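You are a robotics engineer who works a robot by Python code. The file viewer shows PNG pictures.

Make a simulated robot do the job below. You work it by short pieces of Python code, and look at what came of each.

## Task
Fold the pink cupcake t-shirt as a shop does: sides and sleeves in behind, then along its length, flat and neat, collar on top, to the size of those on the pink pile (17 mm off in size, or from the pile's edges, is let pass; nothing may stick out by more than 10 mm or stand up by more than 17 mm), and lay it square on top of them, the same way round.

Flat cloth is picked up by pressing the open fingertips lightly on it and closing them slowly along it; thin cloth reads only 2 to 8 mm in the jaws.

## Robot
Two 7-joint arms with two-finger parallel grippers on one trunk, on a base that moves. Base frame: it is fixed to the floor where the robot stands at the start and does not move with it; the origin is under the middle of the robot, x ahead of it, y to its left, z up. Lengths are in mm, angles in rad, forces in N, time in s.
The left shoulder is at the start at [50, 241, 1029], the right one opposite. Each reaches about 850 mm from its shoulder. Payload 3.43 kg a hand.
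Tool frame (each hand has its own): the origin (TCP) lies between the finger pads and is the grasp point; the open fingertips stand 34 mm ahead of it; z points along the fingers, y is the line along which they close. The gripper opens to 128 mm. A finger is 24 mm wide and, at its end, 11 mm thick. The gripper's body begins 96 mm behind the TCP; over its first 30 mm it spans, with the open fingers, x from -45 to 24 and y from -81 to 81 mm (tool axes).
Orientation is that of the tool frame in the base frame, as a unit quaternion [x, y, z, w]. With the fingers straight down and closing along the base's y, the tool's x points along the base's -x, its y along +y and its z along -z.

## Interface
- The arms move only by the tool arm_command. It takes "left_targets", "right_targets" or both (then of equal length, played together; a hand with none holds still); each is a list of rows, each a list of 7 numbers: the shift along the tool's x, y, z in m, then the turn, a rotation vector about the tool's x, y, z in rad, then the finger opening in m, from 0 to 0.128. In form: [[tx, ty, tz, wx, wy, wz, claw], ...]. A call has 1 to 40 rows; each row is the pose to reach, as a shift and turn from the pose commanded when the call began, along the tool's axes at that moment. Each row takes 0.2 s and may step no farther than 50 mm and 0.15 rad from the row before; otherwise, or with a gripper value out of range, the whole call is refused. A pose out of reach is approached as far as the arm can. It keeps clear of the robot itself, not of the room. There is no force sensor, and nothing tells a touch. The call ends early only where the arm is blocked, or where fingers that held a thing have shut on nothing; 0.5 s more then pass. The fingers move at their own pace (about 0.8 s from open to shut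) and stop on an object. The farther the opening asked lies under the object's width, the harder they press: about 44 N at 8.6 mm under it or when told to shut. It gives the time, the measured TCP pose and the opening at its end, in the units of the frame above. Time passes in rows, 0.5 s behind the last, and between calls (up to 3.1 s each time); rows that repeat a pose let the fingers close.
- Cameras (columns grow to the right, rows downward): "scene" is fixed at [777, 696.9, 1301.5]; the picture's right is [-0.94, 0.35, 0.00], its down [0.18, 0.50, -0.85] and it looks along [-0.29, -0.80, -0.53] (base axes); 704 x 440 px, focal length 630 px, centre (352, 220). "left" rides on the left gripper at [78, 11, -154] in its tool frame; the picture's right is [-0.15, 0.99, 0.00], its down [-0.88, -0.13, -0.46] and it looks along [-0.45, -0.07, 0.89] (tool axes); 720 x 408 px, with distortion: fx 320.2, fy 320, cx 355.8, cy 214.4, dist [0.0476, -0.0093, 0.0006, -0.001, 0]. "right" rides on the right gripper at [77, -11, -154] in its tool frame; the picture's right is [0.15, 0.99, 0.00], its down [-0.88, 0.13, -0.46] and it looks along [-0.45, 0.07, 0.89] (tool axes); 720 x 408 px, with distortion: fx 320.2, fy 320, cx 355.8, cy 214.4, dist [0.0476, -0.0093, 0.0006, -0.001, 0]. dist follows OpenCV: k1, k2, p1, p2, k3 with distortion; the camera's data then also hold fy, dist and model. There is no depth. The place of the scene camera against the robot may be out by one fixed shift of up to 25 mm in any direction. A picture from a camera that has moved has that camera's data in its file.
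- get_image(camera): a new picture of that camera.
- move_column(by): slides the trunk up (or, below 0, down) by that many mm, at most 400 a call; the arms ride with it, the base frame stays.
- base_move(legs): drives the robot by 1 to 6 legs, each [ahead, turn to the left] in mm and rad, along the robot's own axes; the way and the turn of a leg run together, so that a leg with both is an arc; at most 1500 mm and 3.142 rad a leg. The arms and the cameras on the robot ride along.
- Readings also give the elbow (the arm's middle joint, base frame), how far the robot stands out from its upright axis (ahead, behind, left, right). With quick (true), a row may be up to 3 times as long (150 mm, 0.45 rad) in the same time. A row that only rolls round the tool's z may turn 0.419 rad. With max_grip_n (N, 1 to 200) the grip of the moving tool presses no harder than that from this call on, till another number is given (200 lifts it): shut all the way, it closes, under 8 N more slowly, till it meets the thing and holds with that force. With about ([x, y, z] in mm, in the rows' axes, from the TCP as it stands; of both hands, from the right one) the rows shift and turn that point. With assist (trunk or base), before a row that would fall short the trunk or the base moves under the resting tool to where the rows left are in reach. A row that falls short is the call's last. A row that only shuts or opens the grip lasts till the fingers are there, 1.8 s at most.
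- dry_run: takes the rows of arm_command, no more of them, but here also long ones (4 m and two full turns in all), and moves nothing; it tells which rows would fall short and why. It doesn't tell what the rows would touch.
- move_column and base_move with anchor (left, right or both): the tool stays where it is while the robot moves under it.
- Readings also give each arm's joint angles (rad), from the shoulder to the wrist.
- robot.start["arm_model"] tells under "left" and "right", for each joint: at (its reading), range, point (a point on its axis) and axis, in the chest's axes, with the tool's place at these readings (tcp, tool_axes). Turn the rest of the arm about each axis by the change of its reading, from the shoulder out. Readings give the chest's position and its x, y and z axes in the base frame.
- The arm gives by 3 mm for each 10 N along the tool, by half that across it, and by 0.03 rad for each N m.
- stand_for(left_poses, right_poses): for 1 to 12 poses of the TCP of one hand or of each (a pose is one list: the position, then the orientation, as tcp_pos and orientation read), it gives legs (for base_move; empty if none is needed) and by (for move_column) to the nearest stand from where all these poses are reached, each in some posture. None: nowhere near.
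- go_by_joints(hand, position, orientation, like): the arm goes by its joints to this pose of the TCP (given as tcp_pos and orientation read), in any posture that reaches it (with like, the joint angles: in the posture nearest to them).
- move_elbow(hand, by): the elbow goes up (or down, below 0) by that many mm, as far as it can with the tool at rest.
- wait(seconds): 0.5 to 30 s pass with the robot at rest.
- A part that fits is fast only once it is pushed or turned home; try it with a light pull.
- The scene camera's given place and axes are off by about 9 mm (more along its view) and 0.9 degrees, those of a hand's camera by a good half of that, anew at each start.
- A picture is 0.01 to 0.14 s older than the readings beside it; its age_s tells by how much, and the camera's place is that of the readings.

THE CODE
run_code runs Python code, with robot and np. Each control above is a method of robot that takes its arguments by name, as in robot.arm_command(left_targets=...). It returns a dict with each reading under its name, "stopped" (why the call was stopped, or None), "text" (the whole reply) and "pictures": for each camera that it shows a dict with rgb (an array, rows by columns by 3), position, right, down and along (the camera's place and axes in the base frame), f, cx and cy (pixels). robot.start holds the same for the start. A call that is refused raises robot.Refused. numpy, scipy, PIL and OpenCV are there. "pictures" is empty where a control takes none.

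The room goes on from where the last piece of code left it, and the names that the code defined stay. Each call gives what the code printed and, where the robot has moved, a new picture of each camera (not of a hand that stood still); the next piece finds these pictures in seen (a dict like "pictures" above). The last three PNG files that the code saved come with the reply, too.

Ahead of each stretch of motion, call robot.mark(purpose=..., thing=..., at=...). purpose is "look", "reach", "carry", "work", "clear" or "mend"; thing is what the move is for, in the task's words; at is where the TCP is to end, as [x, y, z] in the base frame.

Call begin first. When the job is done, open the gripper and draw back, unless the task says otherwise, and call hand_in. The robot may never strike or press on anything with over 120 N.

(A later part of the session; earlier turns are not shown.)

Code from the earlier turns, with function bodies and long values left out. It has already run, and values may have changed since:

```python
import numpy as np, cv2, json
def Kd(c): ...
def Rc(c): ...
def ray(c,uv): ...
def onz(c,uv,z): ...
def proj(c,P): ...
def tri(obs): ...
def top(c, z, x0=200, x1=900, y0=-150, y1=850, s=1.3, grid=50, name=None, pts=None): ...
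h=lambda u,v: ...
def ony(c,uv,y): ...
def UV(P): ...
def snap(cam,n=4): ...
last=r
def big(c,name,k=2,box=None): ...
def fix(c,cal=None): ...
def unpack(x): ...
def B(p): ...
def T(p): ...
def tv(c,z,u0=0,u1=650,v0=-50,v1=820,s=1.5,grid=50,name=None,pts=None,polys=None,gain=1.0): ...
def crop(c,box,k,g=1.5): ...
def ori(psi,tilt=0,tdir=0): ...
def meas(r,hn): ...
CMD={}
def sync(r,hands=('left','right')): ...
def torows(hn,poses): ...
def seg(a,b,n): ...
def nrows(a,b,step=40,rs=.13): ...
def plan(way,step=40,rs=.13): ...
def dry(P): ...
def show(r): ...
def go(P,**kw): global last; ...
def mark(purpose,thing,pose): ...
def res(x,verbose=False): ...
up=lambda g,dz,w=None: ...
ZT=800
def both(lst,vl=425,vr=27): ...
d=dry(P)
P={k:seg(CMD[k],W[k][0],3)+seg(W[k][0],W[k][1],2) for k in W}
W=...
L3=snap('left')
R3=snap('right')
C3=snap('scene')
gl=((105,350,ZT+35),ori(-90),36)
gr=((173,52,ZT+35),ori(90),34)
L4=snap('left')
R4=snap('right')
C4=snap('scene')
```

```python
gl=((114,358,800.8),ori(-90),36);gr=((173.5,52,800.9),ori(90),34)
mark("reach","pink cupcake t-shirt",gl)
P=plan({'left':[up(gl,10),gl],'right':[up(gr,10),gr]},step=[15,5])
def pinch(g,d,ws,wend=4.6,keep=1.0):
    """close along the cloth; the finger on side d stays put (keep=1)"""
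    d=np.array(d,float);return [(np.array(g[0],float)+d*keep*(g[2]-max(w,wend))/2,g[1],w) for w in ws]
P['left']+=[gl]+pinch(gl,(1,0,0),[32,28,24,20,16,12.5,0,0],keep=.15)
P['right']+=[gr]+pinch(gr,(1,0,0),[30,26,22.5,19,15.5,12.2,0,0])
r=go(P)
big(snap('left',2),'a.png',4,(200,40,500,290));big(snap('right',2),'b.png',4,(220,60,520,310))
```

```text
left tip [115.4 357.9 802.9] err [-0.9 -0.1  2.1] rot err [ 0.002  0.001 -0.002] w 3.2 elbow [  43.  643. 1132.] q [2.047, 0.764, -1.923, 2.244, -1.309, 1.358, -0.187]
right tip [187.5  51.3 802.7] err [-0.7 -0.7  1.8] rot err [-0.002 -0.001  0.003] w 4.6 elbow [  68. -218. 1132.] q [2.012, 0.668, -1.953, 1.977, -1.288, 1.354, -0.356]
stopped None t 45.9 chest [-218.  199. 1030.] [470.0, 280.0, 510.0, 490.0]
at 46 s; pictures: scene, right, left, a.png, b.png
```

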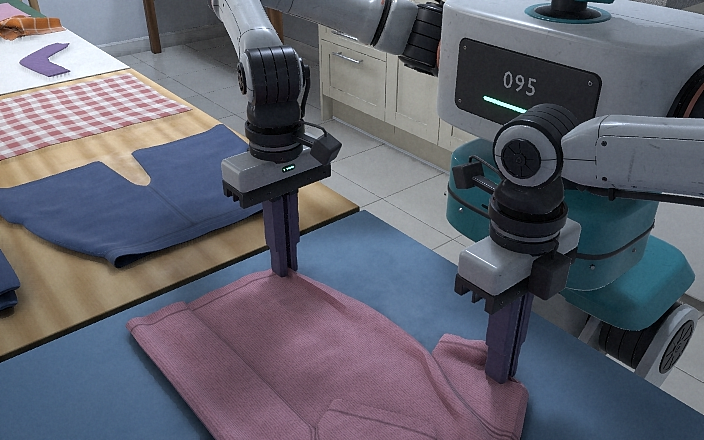

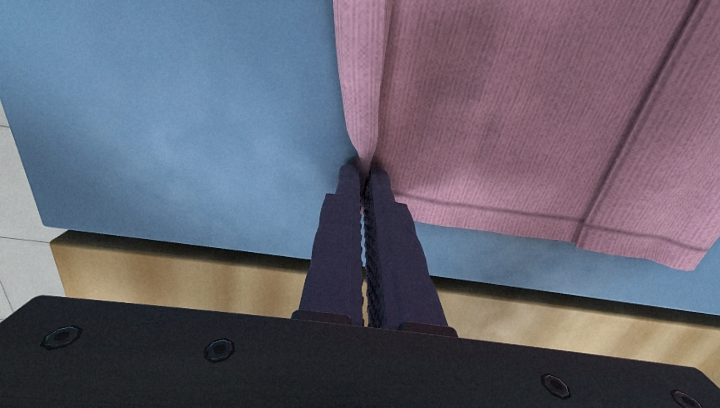

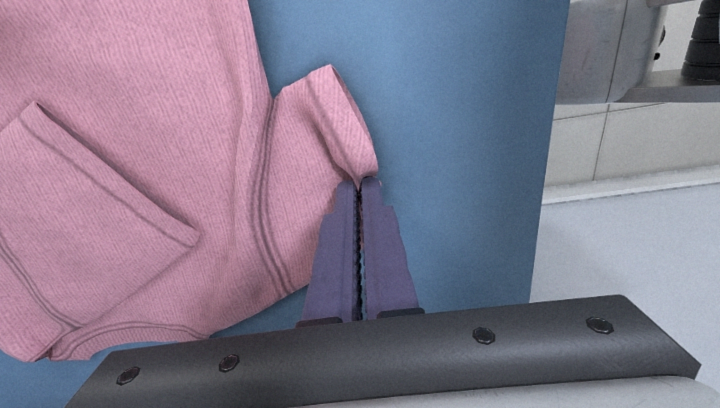

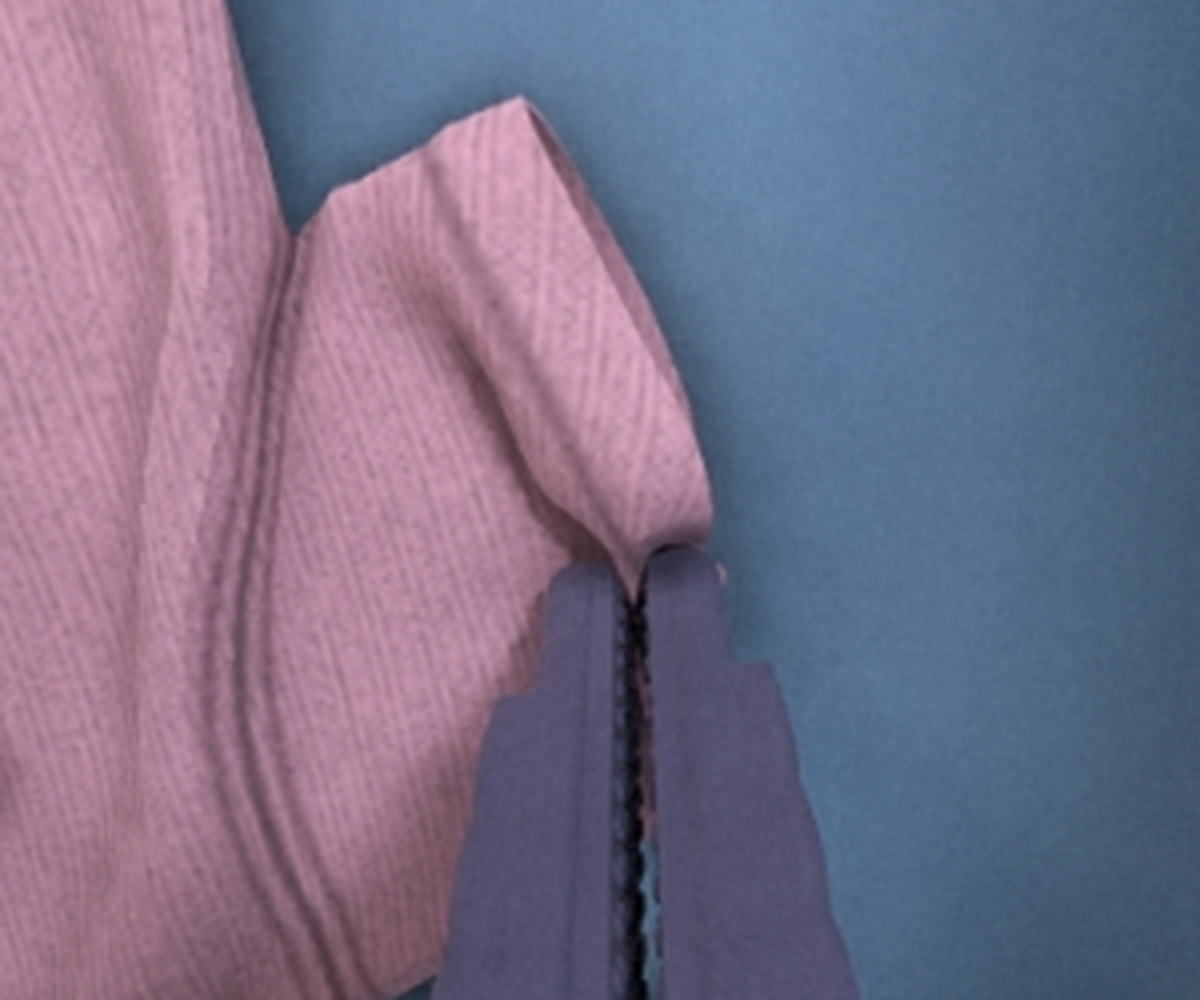

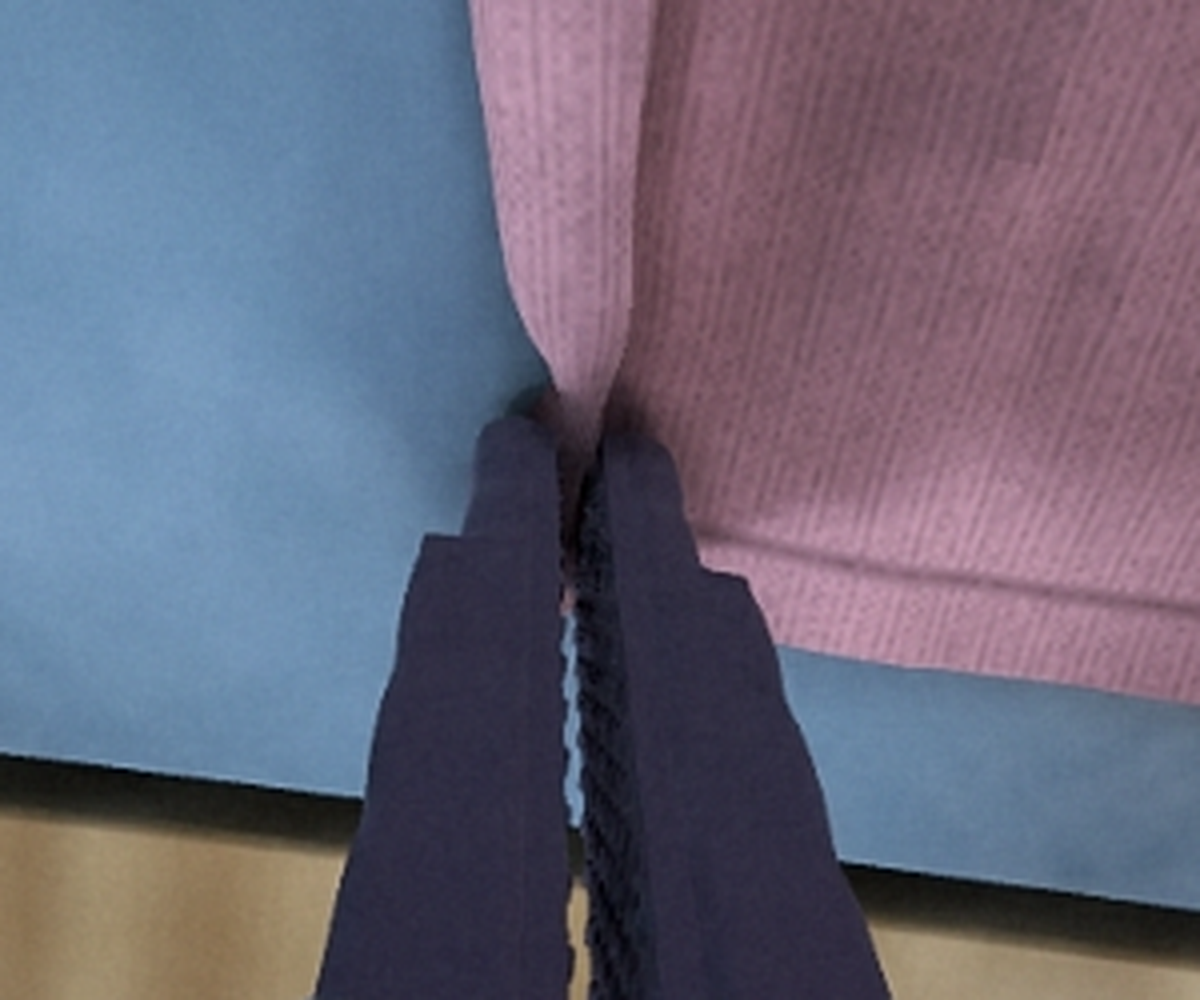

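```python
L5=snap('left');R5=snap('right');C5=snap('scene')
tv(L5,808,60,430,240,500,s=2.6,grid=20,name='a.png');tv(R5,806,130,430,0,160,s=3,grid=20,name='b.png');tv(C5,808,40,440,-20,450,s=2.2,grid=20,name='c.png');
```

```text
at 46 s; pictures: a.png, b.png, c.png
```

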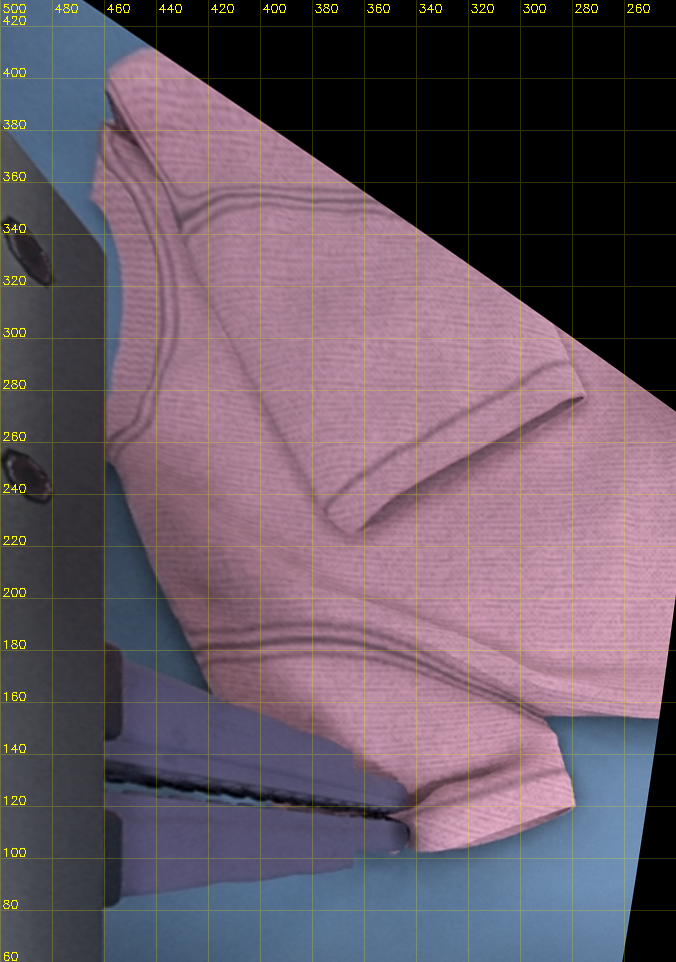

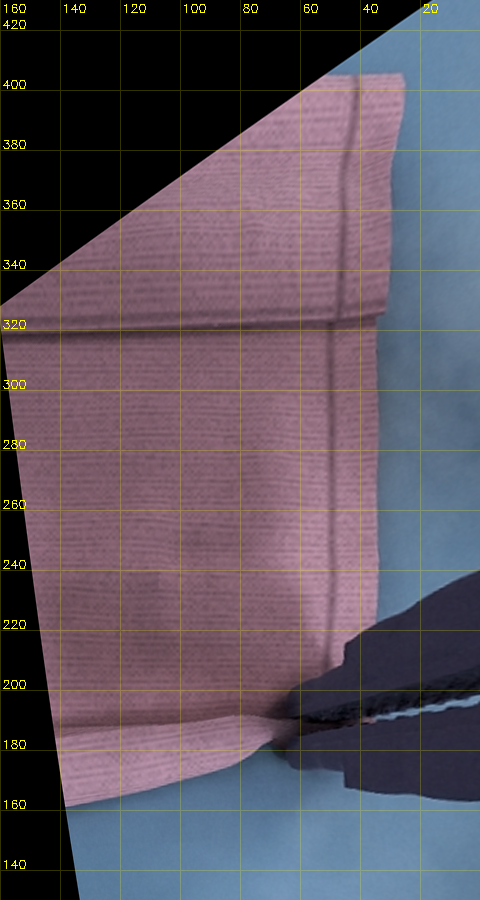

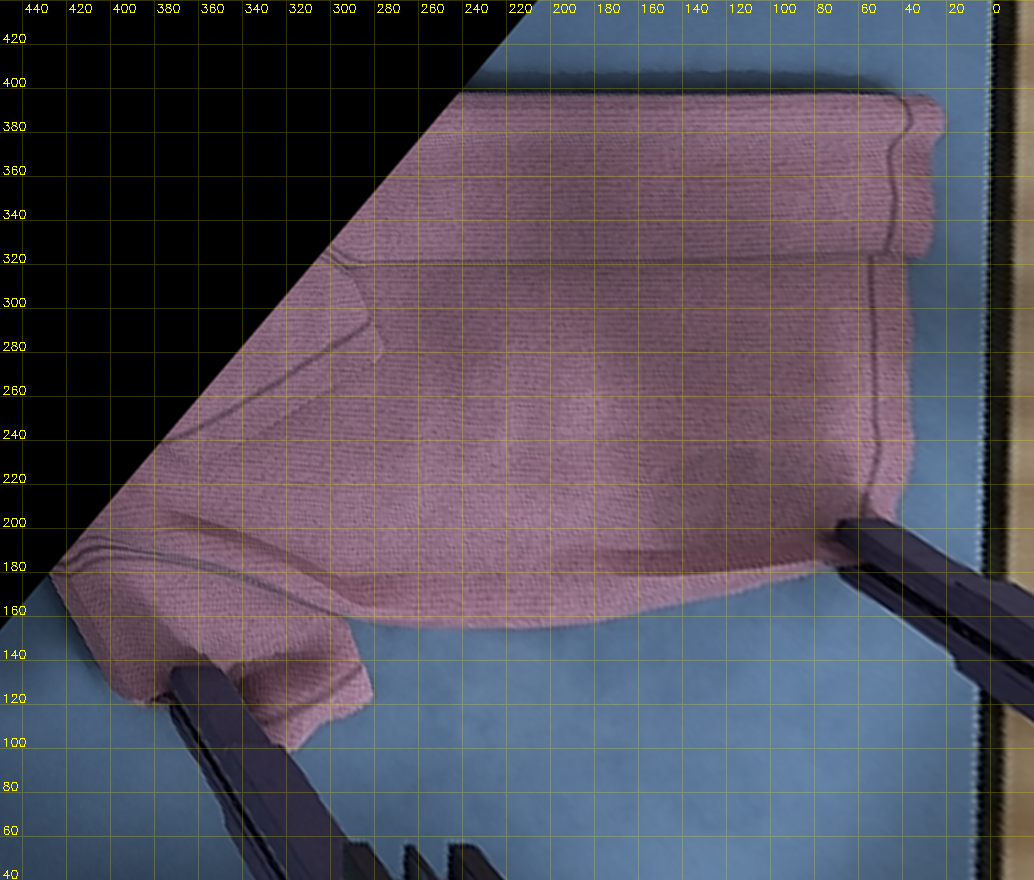

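```python
def arc(p0,p1,hgt,psi,t1,n,pw=1.4,tdir=0,t0=0):
    out=[];p0=np.array(p0,float);p1=np.array(p1,float)
    for i in range(1,n+1):
        f=i/n;x=-np.cos(np.pi*f)*.45+.55*(2*f-1);a=(x+1)/2
        p=p0*(1-a)+p1*a+[0,0,hgt*(1-abs(x)**pw)]
        out.append((p,ori(psi,t0+(t1-t0)*f**1.3,tdir),0))
    return out
n=18
P={'left':arc((116,358,803),(319,364,825),92,-90,-18,n),'right':arc((188,52,803),(247,51,819),24,90,-32,n,pw=2)}
d=dry(P)
if 'every row' in d['text']:
    mark("work","pink cupcake t-shirt",P['left'][-1]);r=go(P)
    L6=snap('left');R6=snap('right');C6=snap('scene')
    tv(L6,812,150,430,240,500,s=3,grid=20,name='a.png');tv(R6,812,150,430,0,160,s=3,grid=20,name='b.png');big(C6,'c.png')
```

```text
every row is in reach
left tip [318.5 364.5 825.4] err [-0.5  0.5  0.4] rot err [ 0.004 -0.004 -0.003] w 3.1 elbow [ 131.  495. 1089.] q [1.787, 0.23, -1.895, 0.794, -1.079, 1.799, -1.042]
right tip [246.3  50.4 819.5] err [-0.7 -0.6  0.5] rot err [ 0.     0.002 -0.   ] w 4.4 elbow [ 134. -104. 1080.] q [1.761, 0.267, -1.93, 0.922, -0.911, 1.902, -0.932]
stopped None t 49.9 chest [-218.  199. 1029.] [670.0, 280.0, 360.0, 380.0]
at 50 s; pictures: scene, right, left, a.png, b.png, c.png
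```

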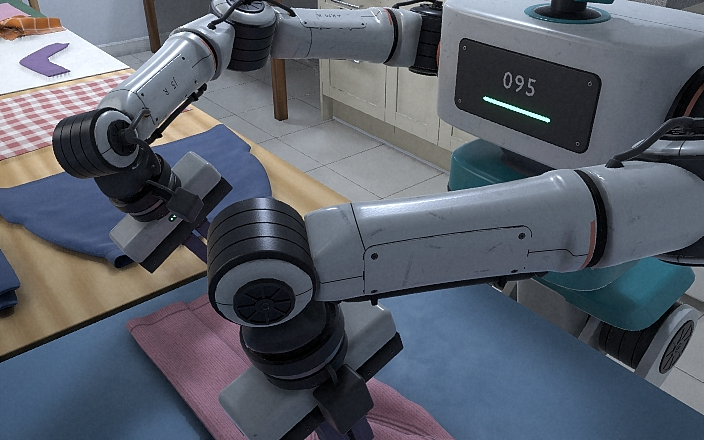

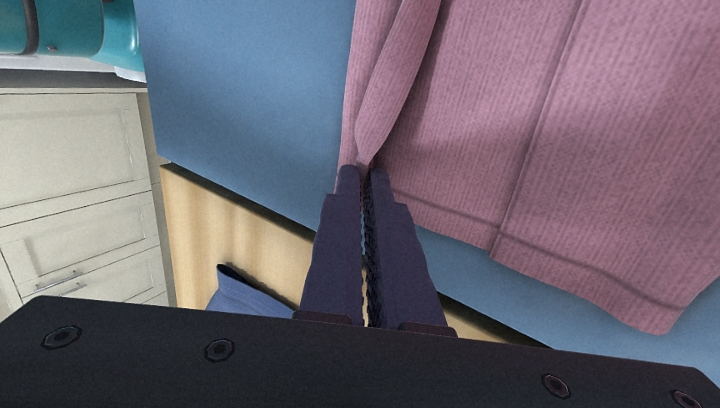

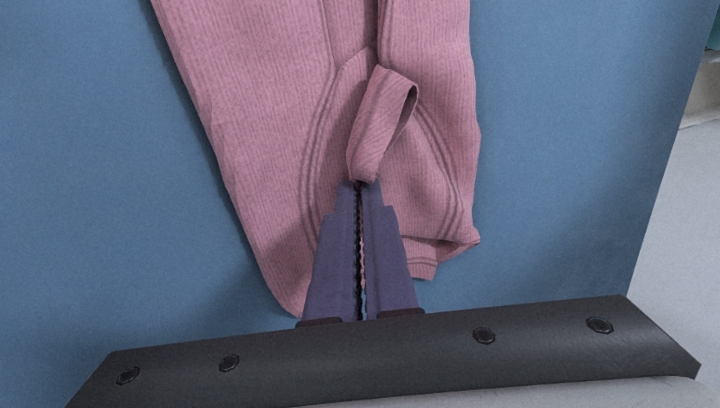

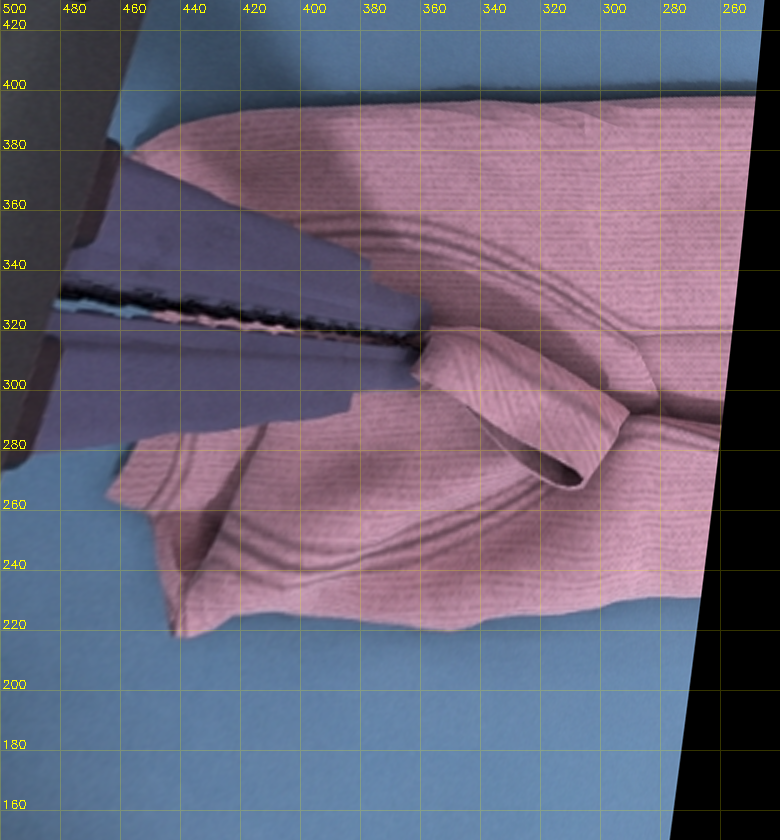

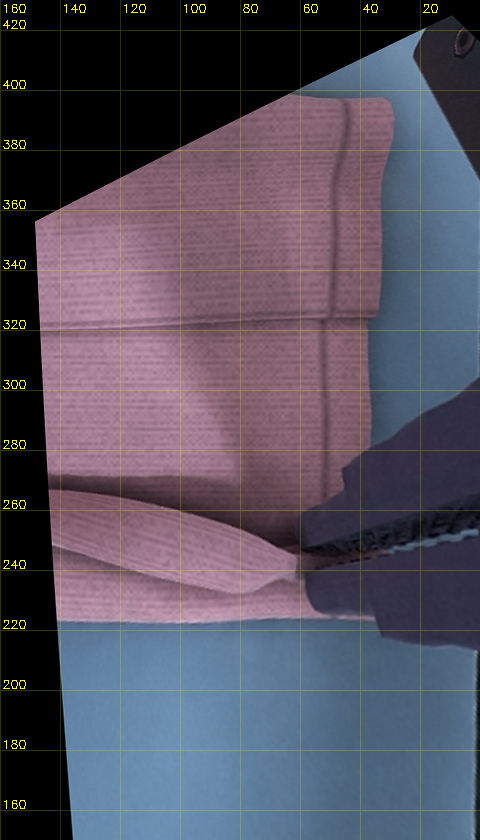

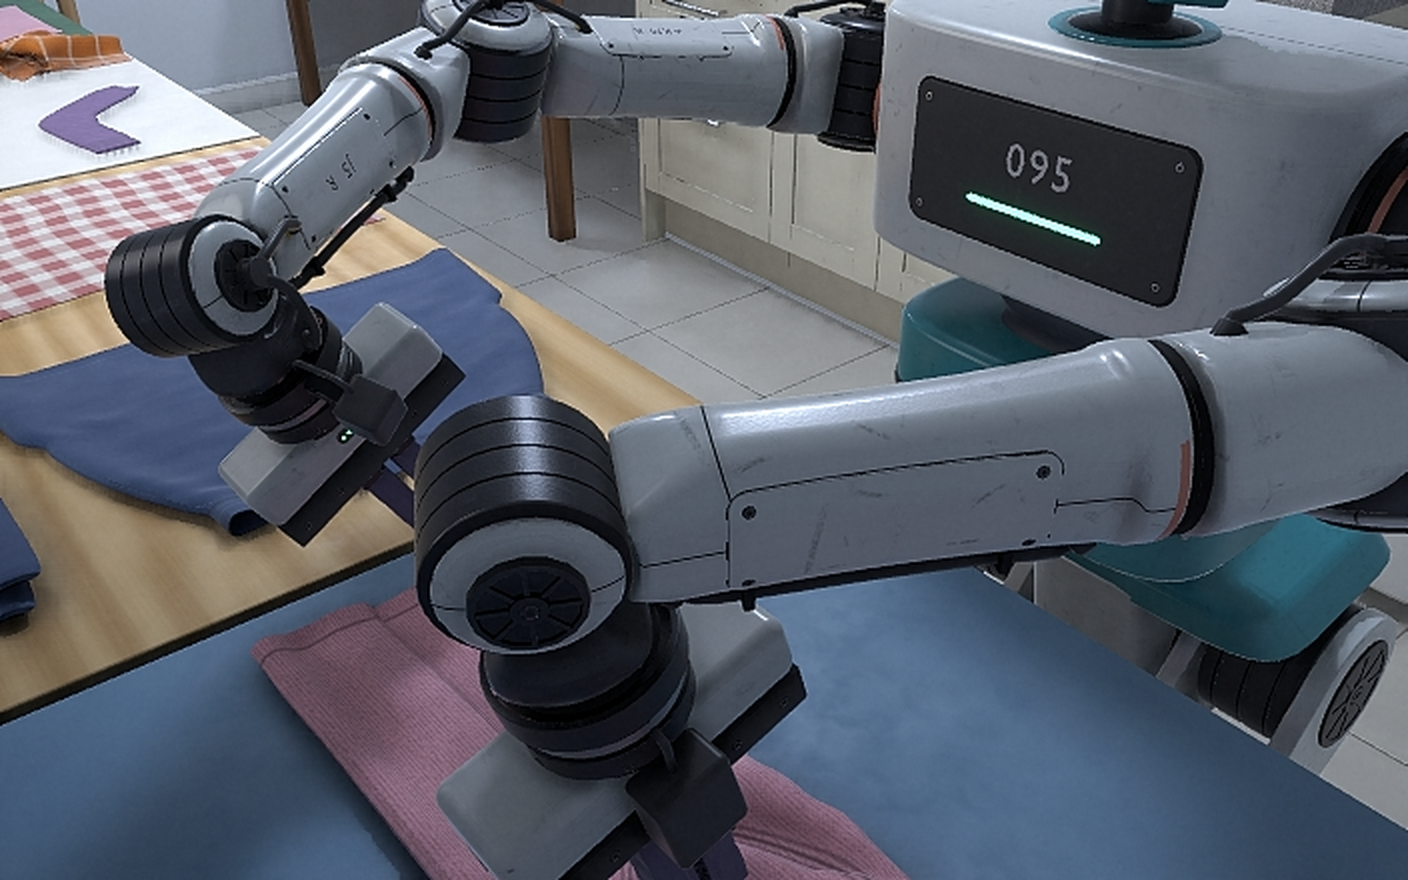

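```python
a={'left':((331,364,822),ori(-90,-16),30),'right':((259,51,815),ori(90,-30),30)}
b={'left':((358,364,836),ori(-90,-10),34),'right':((284,51,826),ori(90,-24),34)}
c={'left':((350,350,900),ori(-90,-4),34),'right':((295,65,890),ori(90,-12),34)}
e={'left':((300,330,990),ori(-90),34),'right':((300,110,970),ori(90),34)}
P={k:seg(CMD[k],a[k],3)+seg(a[k],b[k],3)+seg(b[k],c[k],3)+seg(c[k],e[k],4) for k in a}
d=dry(P)
if 'every row' in d['text']:
    mark("clear","pink cupcake t-shirt",P['left'][-1]);r=go(P)
    L7=snap('left');R7=snap('right');C7=snap('scene')
    tv(L7,815,190,430,180,500,s=3.5,grid=20,name='a.png');tv(R7,812,190,430,0,260,s=3.5,grid=20,name='b.png');big(C7,'c.png',3,(80,200,500,440))
```

```text
every row is in reach
left tip [298.8 330.  990.7] err [-1.2 -0.   0.7] rot err [ 0.002  0.004 -0.004] w 34.2 elbow [  82.  526. 1191.] q [2.155, 0.335, -1.803, 1.147, -1.056, 1.775, -0.78]
right tip [300.  108.9 970.4] err [-0.  -1.1  0.4] rot err [-0.003  0.     0.001] w 32.8 elbow [  93. -103. 1190.] q [2.142, 0.264, -1.836, 1.15, -1.03, 1.709, -0.716]
stopped None t 53.3 chest [-218.  199. 1030.] [580.0, 280.0, 400.0, 370.0]
at 53 s; pictures: scene, right, left, a.png, b.png, c.png
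```

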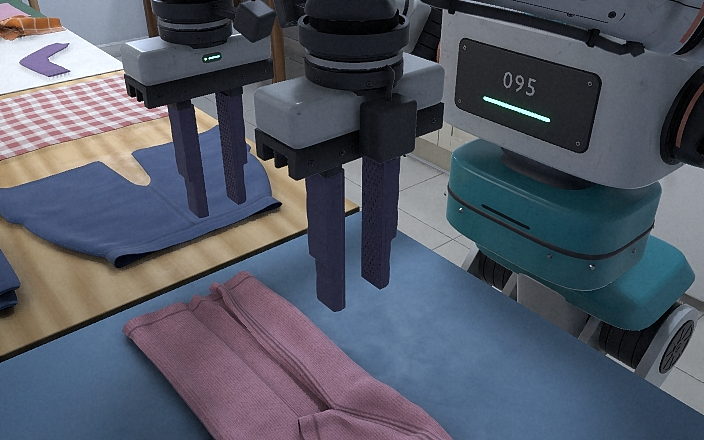

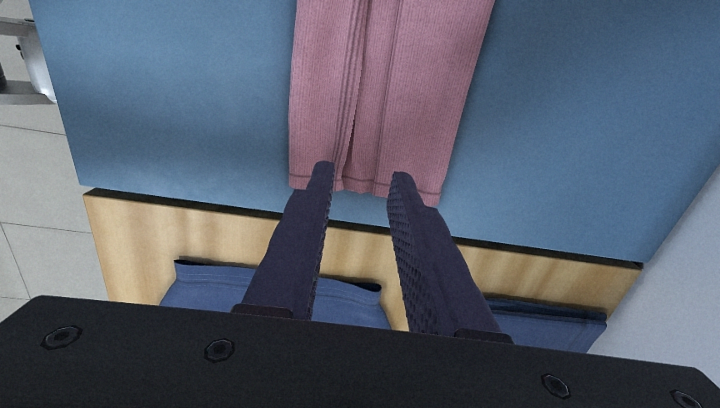

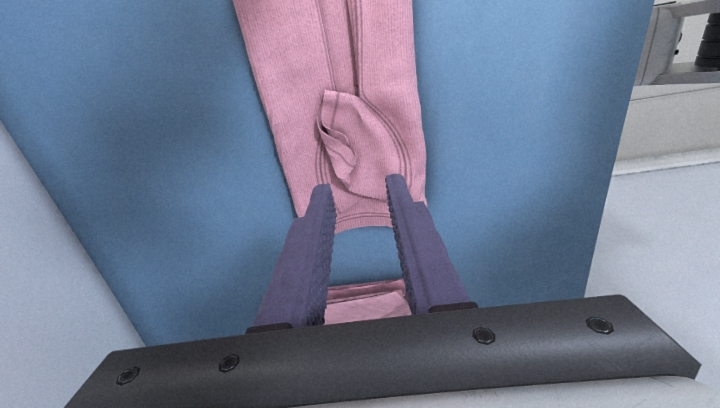

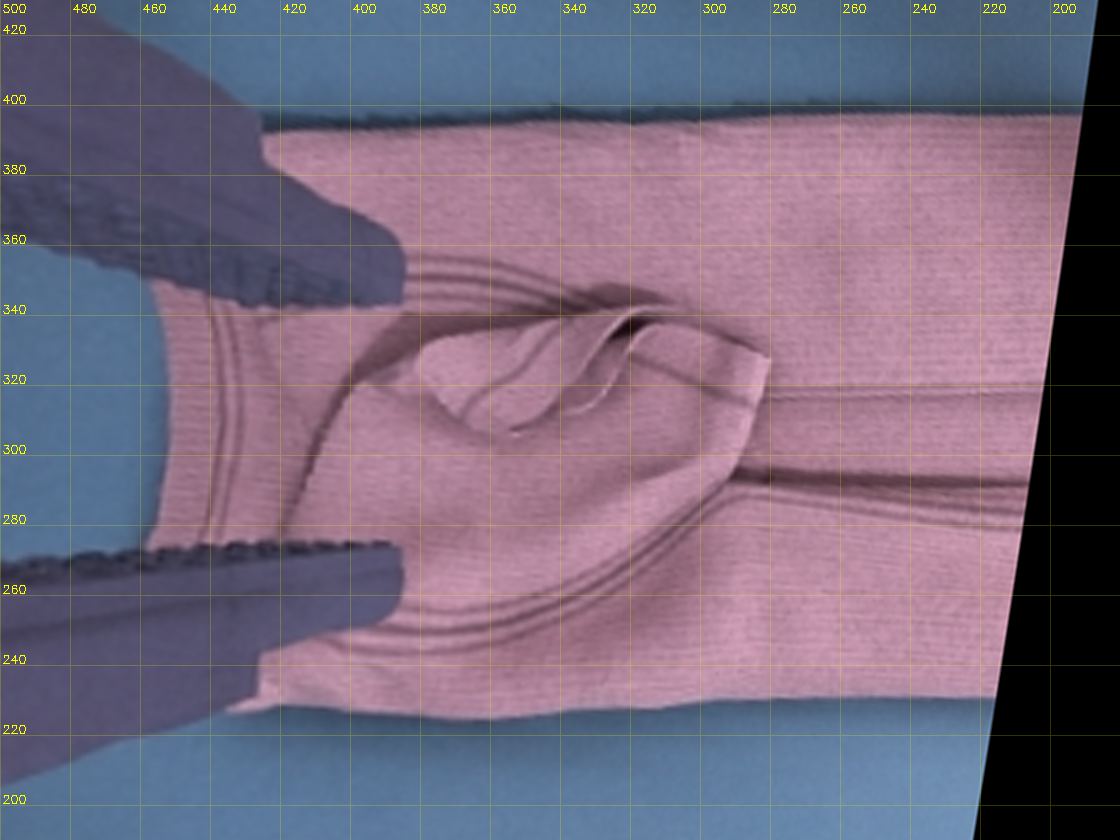

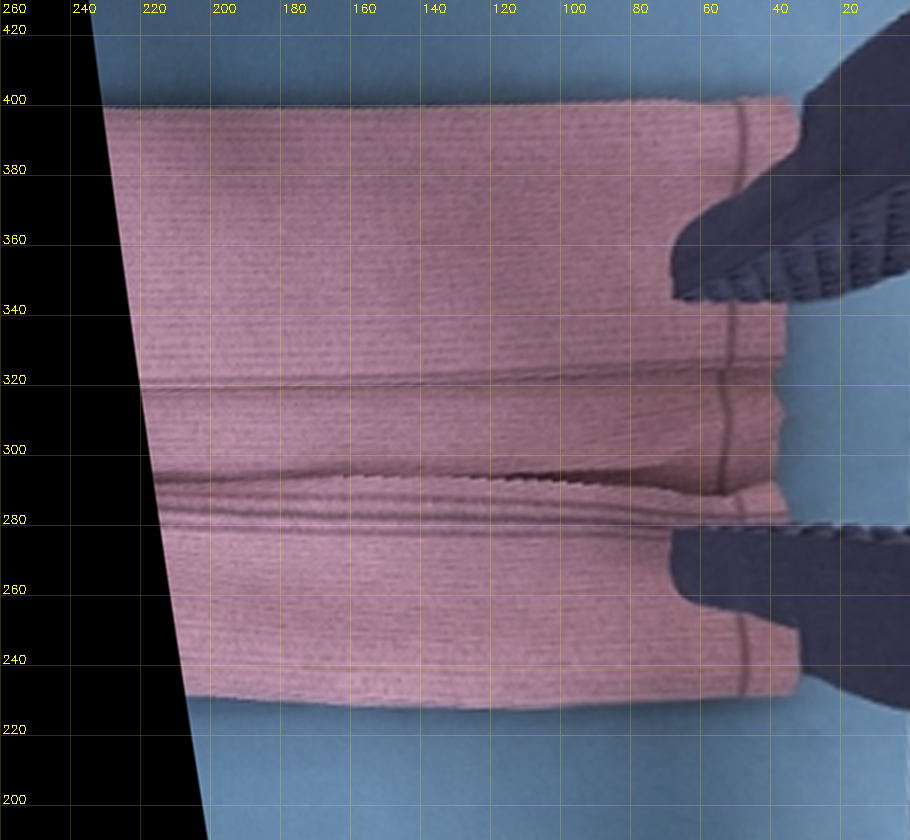

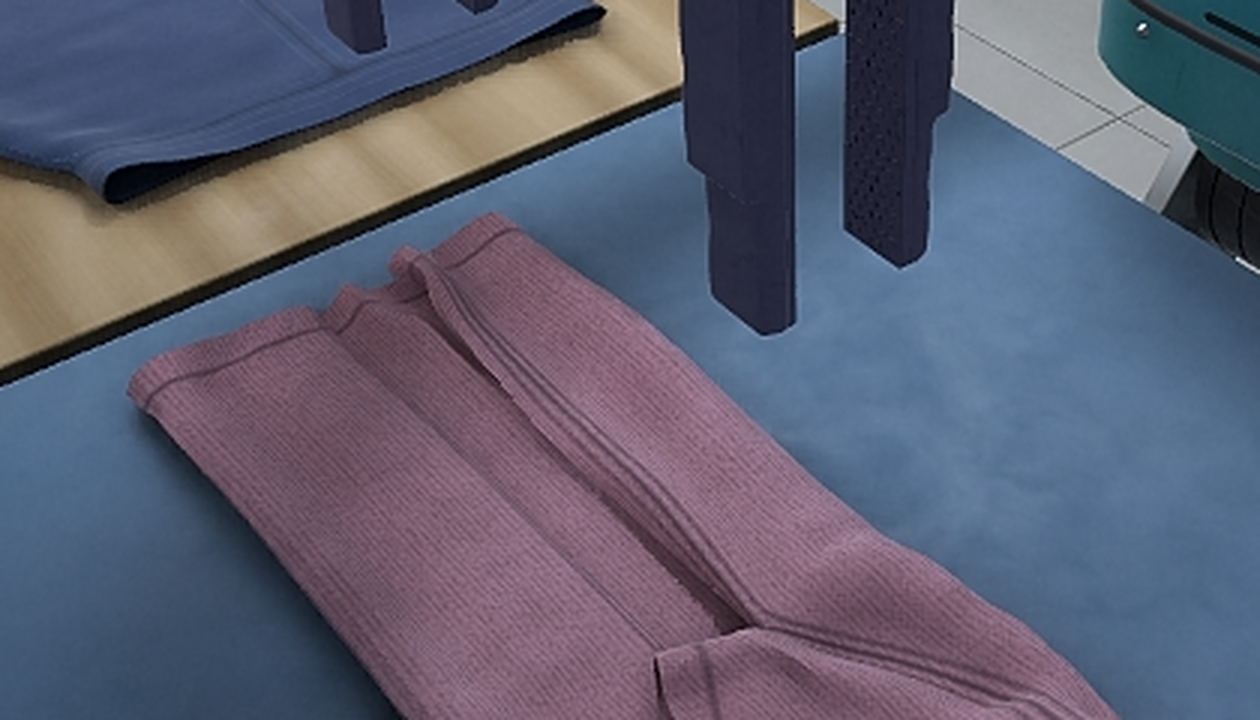

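```python
L7=snap('left',6);R7=snap('right',6);C7=snap('scene',6)
show(last)
big(L7,'a.png',6,(250,50,450,240));big(R7,'b.png',5,(270,20,500,220));big(C7,'c.png',4,(200,330,500,440))
```

```text
left tip [298.8 330.  990.7] err [-1.2 -0.   0.7] rot err [ 0.002  0.004 -0.004] w 34.2 elbow [  82.  526. 1191.] q [2.155, 0.335, -1.803, 1.147, -1.056, 1.775, -0.78]
right tip [300.  108.9 970.4] err [-0.  -1.1  0.4] rot err [-0.003  0.     0.001] w 32.8 elbow [  93. -103. 1190.] q [2.142, 0.264, -1.836, 1.15, -1.03, 1.709, -0.716]
stopped None t 53.3 chest [-218.  199. 1030.] [580.0, 280.0, 400.0, 370.0]
at 53 s; pictures: a.png, b.png, c.png
```

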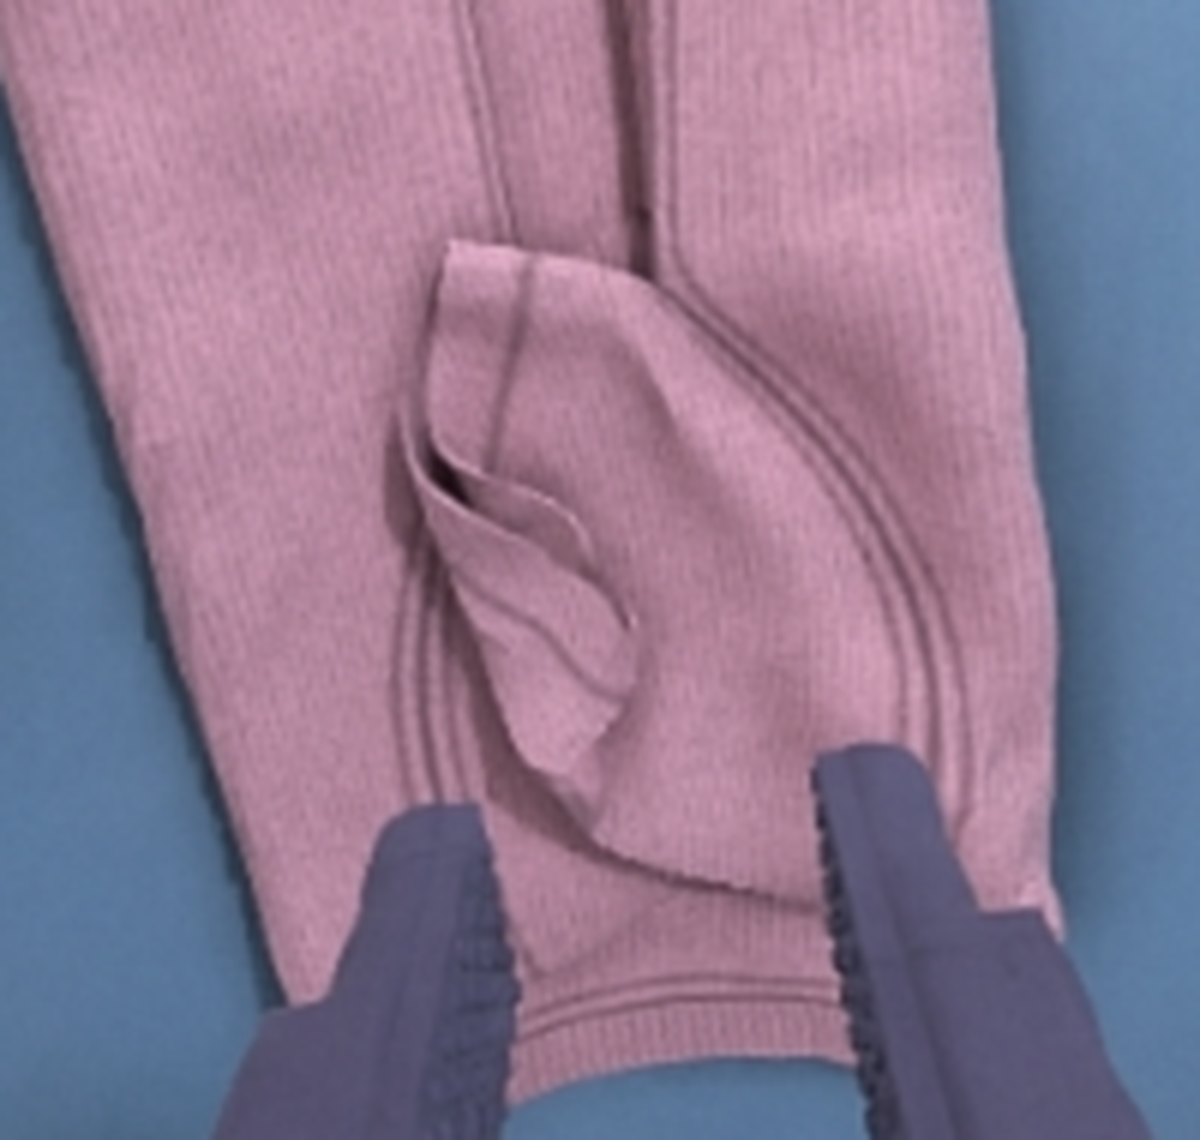

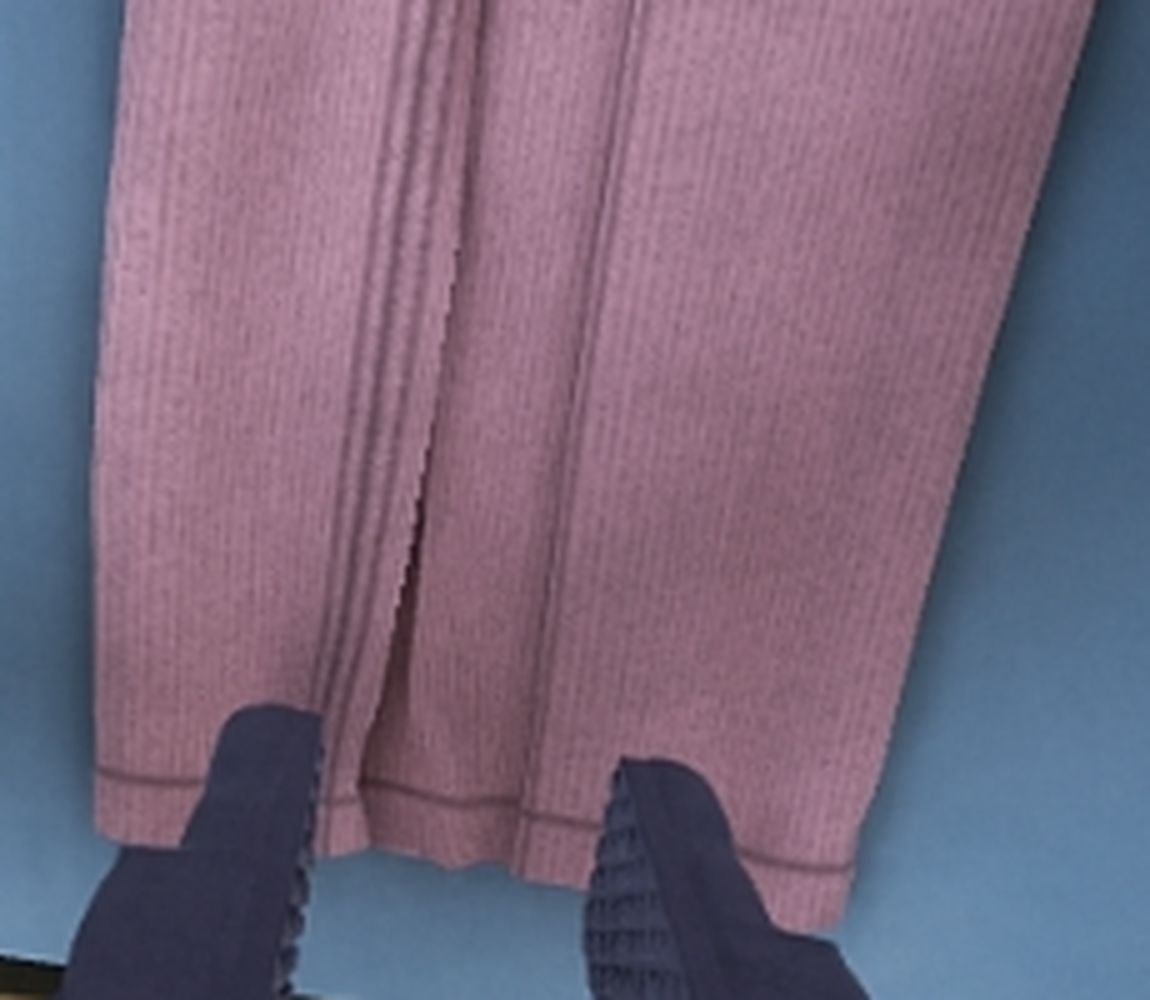

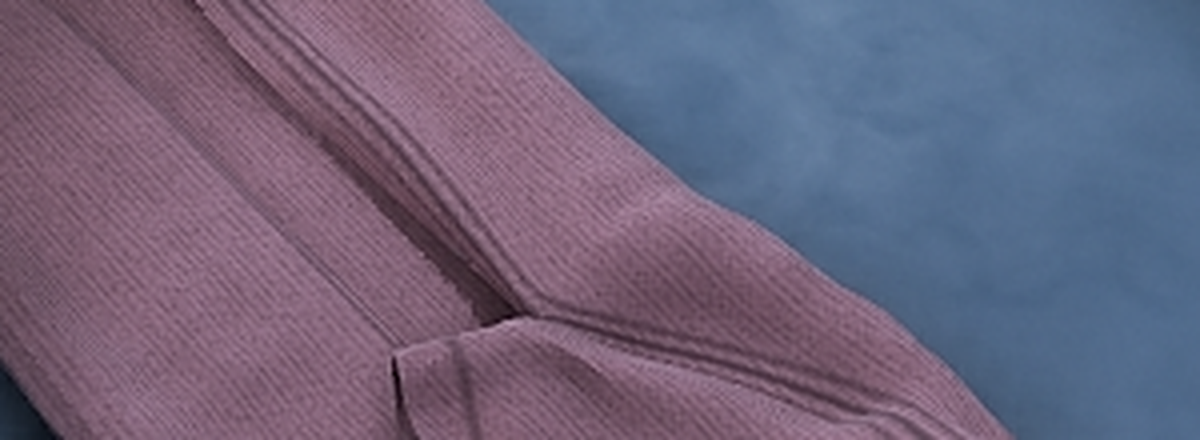

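```python
def px(box,k,u,v): return (box[0]+(u+.5)/k-.5,box[1]+(v+.5)/k-.5)
def tt(obs):
    P,e=tri([(fix(c),np.array(uv)) for c,uv in obs]);return T(P).round(1),[x.tolist() for x in e]
bl=(250,50);bc=(200,330);br=(270,20);bc3=(80,200)
print('sleeve low corner',tt([(L7,px(bl,6,448,243)),(C7,px(bc,4,395,357))]))
print('cuff stitch end',tt([(L7,px(bl,6,534,254)),(C7,px(bc,4,455,338))]))
print('armpit',tt([(L7,px(bl,6,668,275)),(C7,px(bc,4,530,300))]))
print('hem st far',tt([(R7,px(br,5,853,866)),(C7,px(bc3,3,146,408))]))
print('hem st near',tt([(R7,px(br,5,98,772)),(C7,px(bc3,3,525,230))]))
print('hem st flap1 edge',tt([(R7,px(br,5,522,812)),(C7,px(bc3,3,333,331))]))
print('hem st flap2 edge',tt([(R7,px(br,5,358,797)),(C7,px(bc3,3,411,276))]))
print('hem ridge',tt([(R7,px(br,5,462,868)),(C7,px(bc3,3,345,285))]))
tv(C7,812,190,430,0,420,s=3,grid=20,name='a.png',gain=1.3);
```

```text
sleeve low corner (array([327.8, 279.9, 817.3]), [[-0.2, -0.1], [0.3, -0.0]])
cuff stitch end (array([313.1, 284. , 816.7]), [[-0.1, -0.1], [0.1, -0.0]])
armpit (array([291.8, 289.6, 819.7]), [[-1.8, -0.9], [2.1, -0.4]])
hem st far (array([401.9,  49.3, 809.9]), [[-0.4, -0.4], [-0.5, -0.2]])
hem st near (array([230.8,  47.2, 809.8]), [[-0.5, -0.4], [-0.5, -0.0]])
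hem st flap1 edge (array([325.1,  50.8, 807.2]), [[-0.8, -0.7], [-1.0, -0.2]])
hem st flap2 edge (array([288.4,  52.6, 817.4]), [[-0.4, -0.4], [-0.5, -0.1]])
hem ridge (array([312.7,  40.1, 818. ]), [[-0.9, -0.9], [-1.2, -0.3]])
at 53 s; pictures: a.png
```

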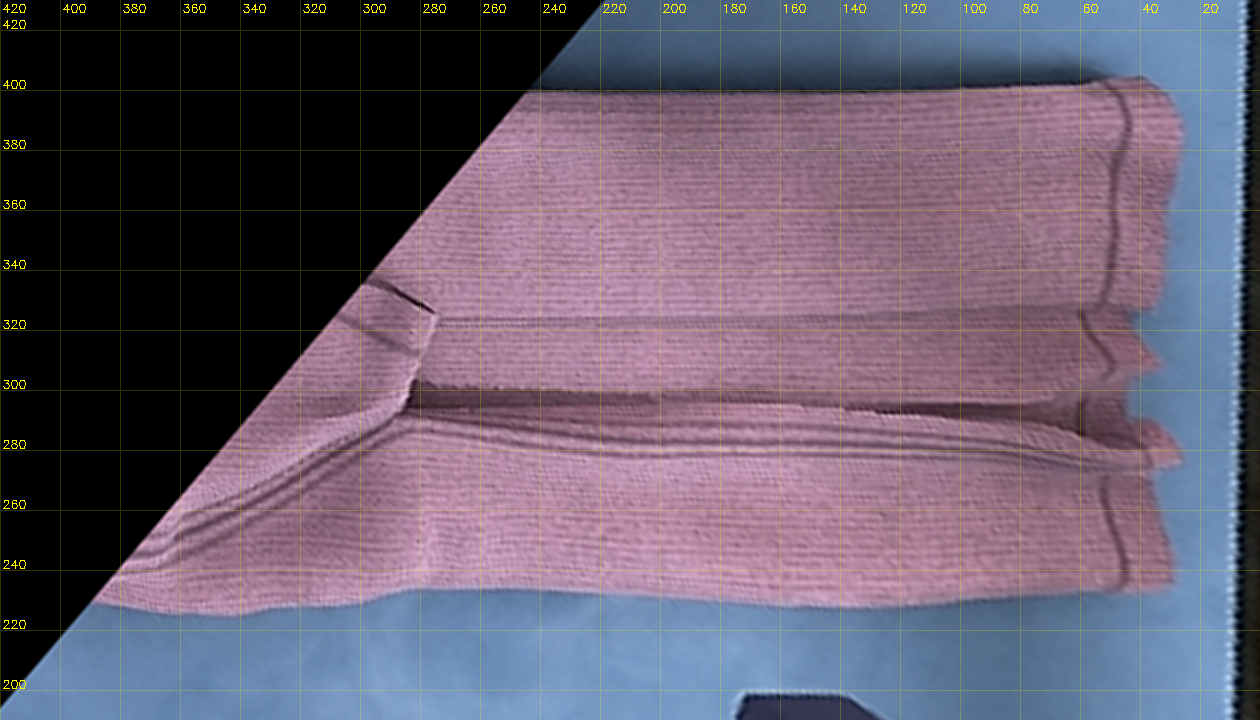

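```python
gl=((279,357,848),ori(-90,-12),14);gr=((245,135,880),ori(0),110)
P=plan({'left':[gl],'right':[gr]},rs=.145);d=dry(P)
if 'every row' in d['text']:
    mark("mend","pink cupcake t-shirt",gl);r=go(P)
    L8=snap('left');R8=snap('right');C8=snap('scene')
    big(L8,'a.png',4,(180,0,500,300));tv(L8,820,200,420,260,480,s=4,grid=20,name='b.png');
```

```text
every row is in reach
left tip [278.2 357.1 849. ] err [-0.8  0.1  1. ] rot err [-0.    -0.001 -0.003] w 13.1 elbow [ 105.  552. 1124.] q [1.923, 0.421, -1.895, 1.257, -1.068, 1.662, -0.805]
right tip [244.4 134.2 880.3] err [-0.6 -0.8  0.3] rot err [-0.006  0.001  0.001] w 109.8 elbow [  76. -105. 1213.] q [2.251, 0.267, -2.115, 1.553, -0.89, 1.323, 1.014]
stopped None t 56.3 chest [-218.  199. 1030.] [610.0, 280.0, 420.0, 380.0]
at 56 s; pictures: scene, right, left, a.png, b.png
```

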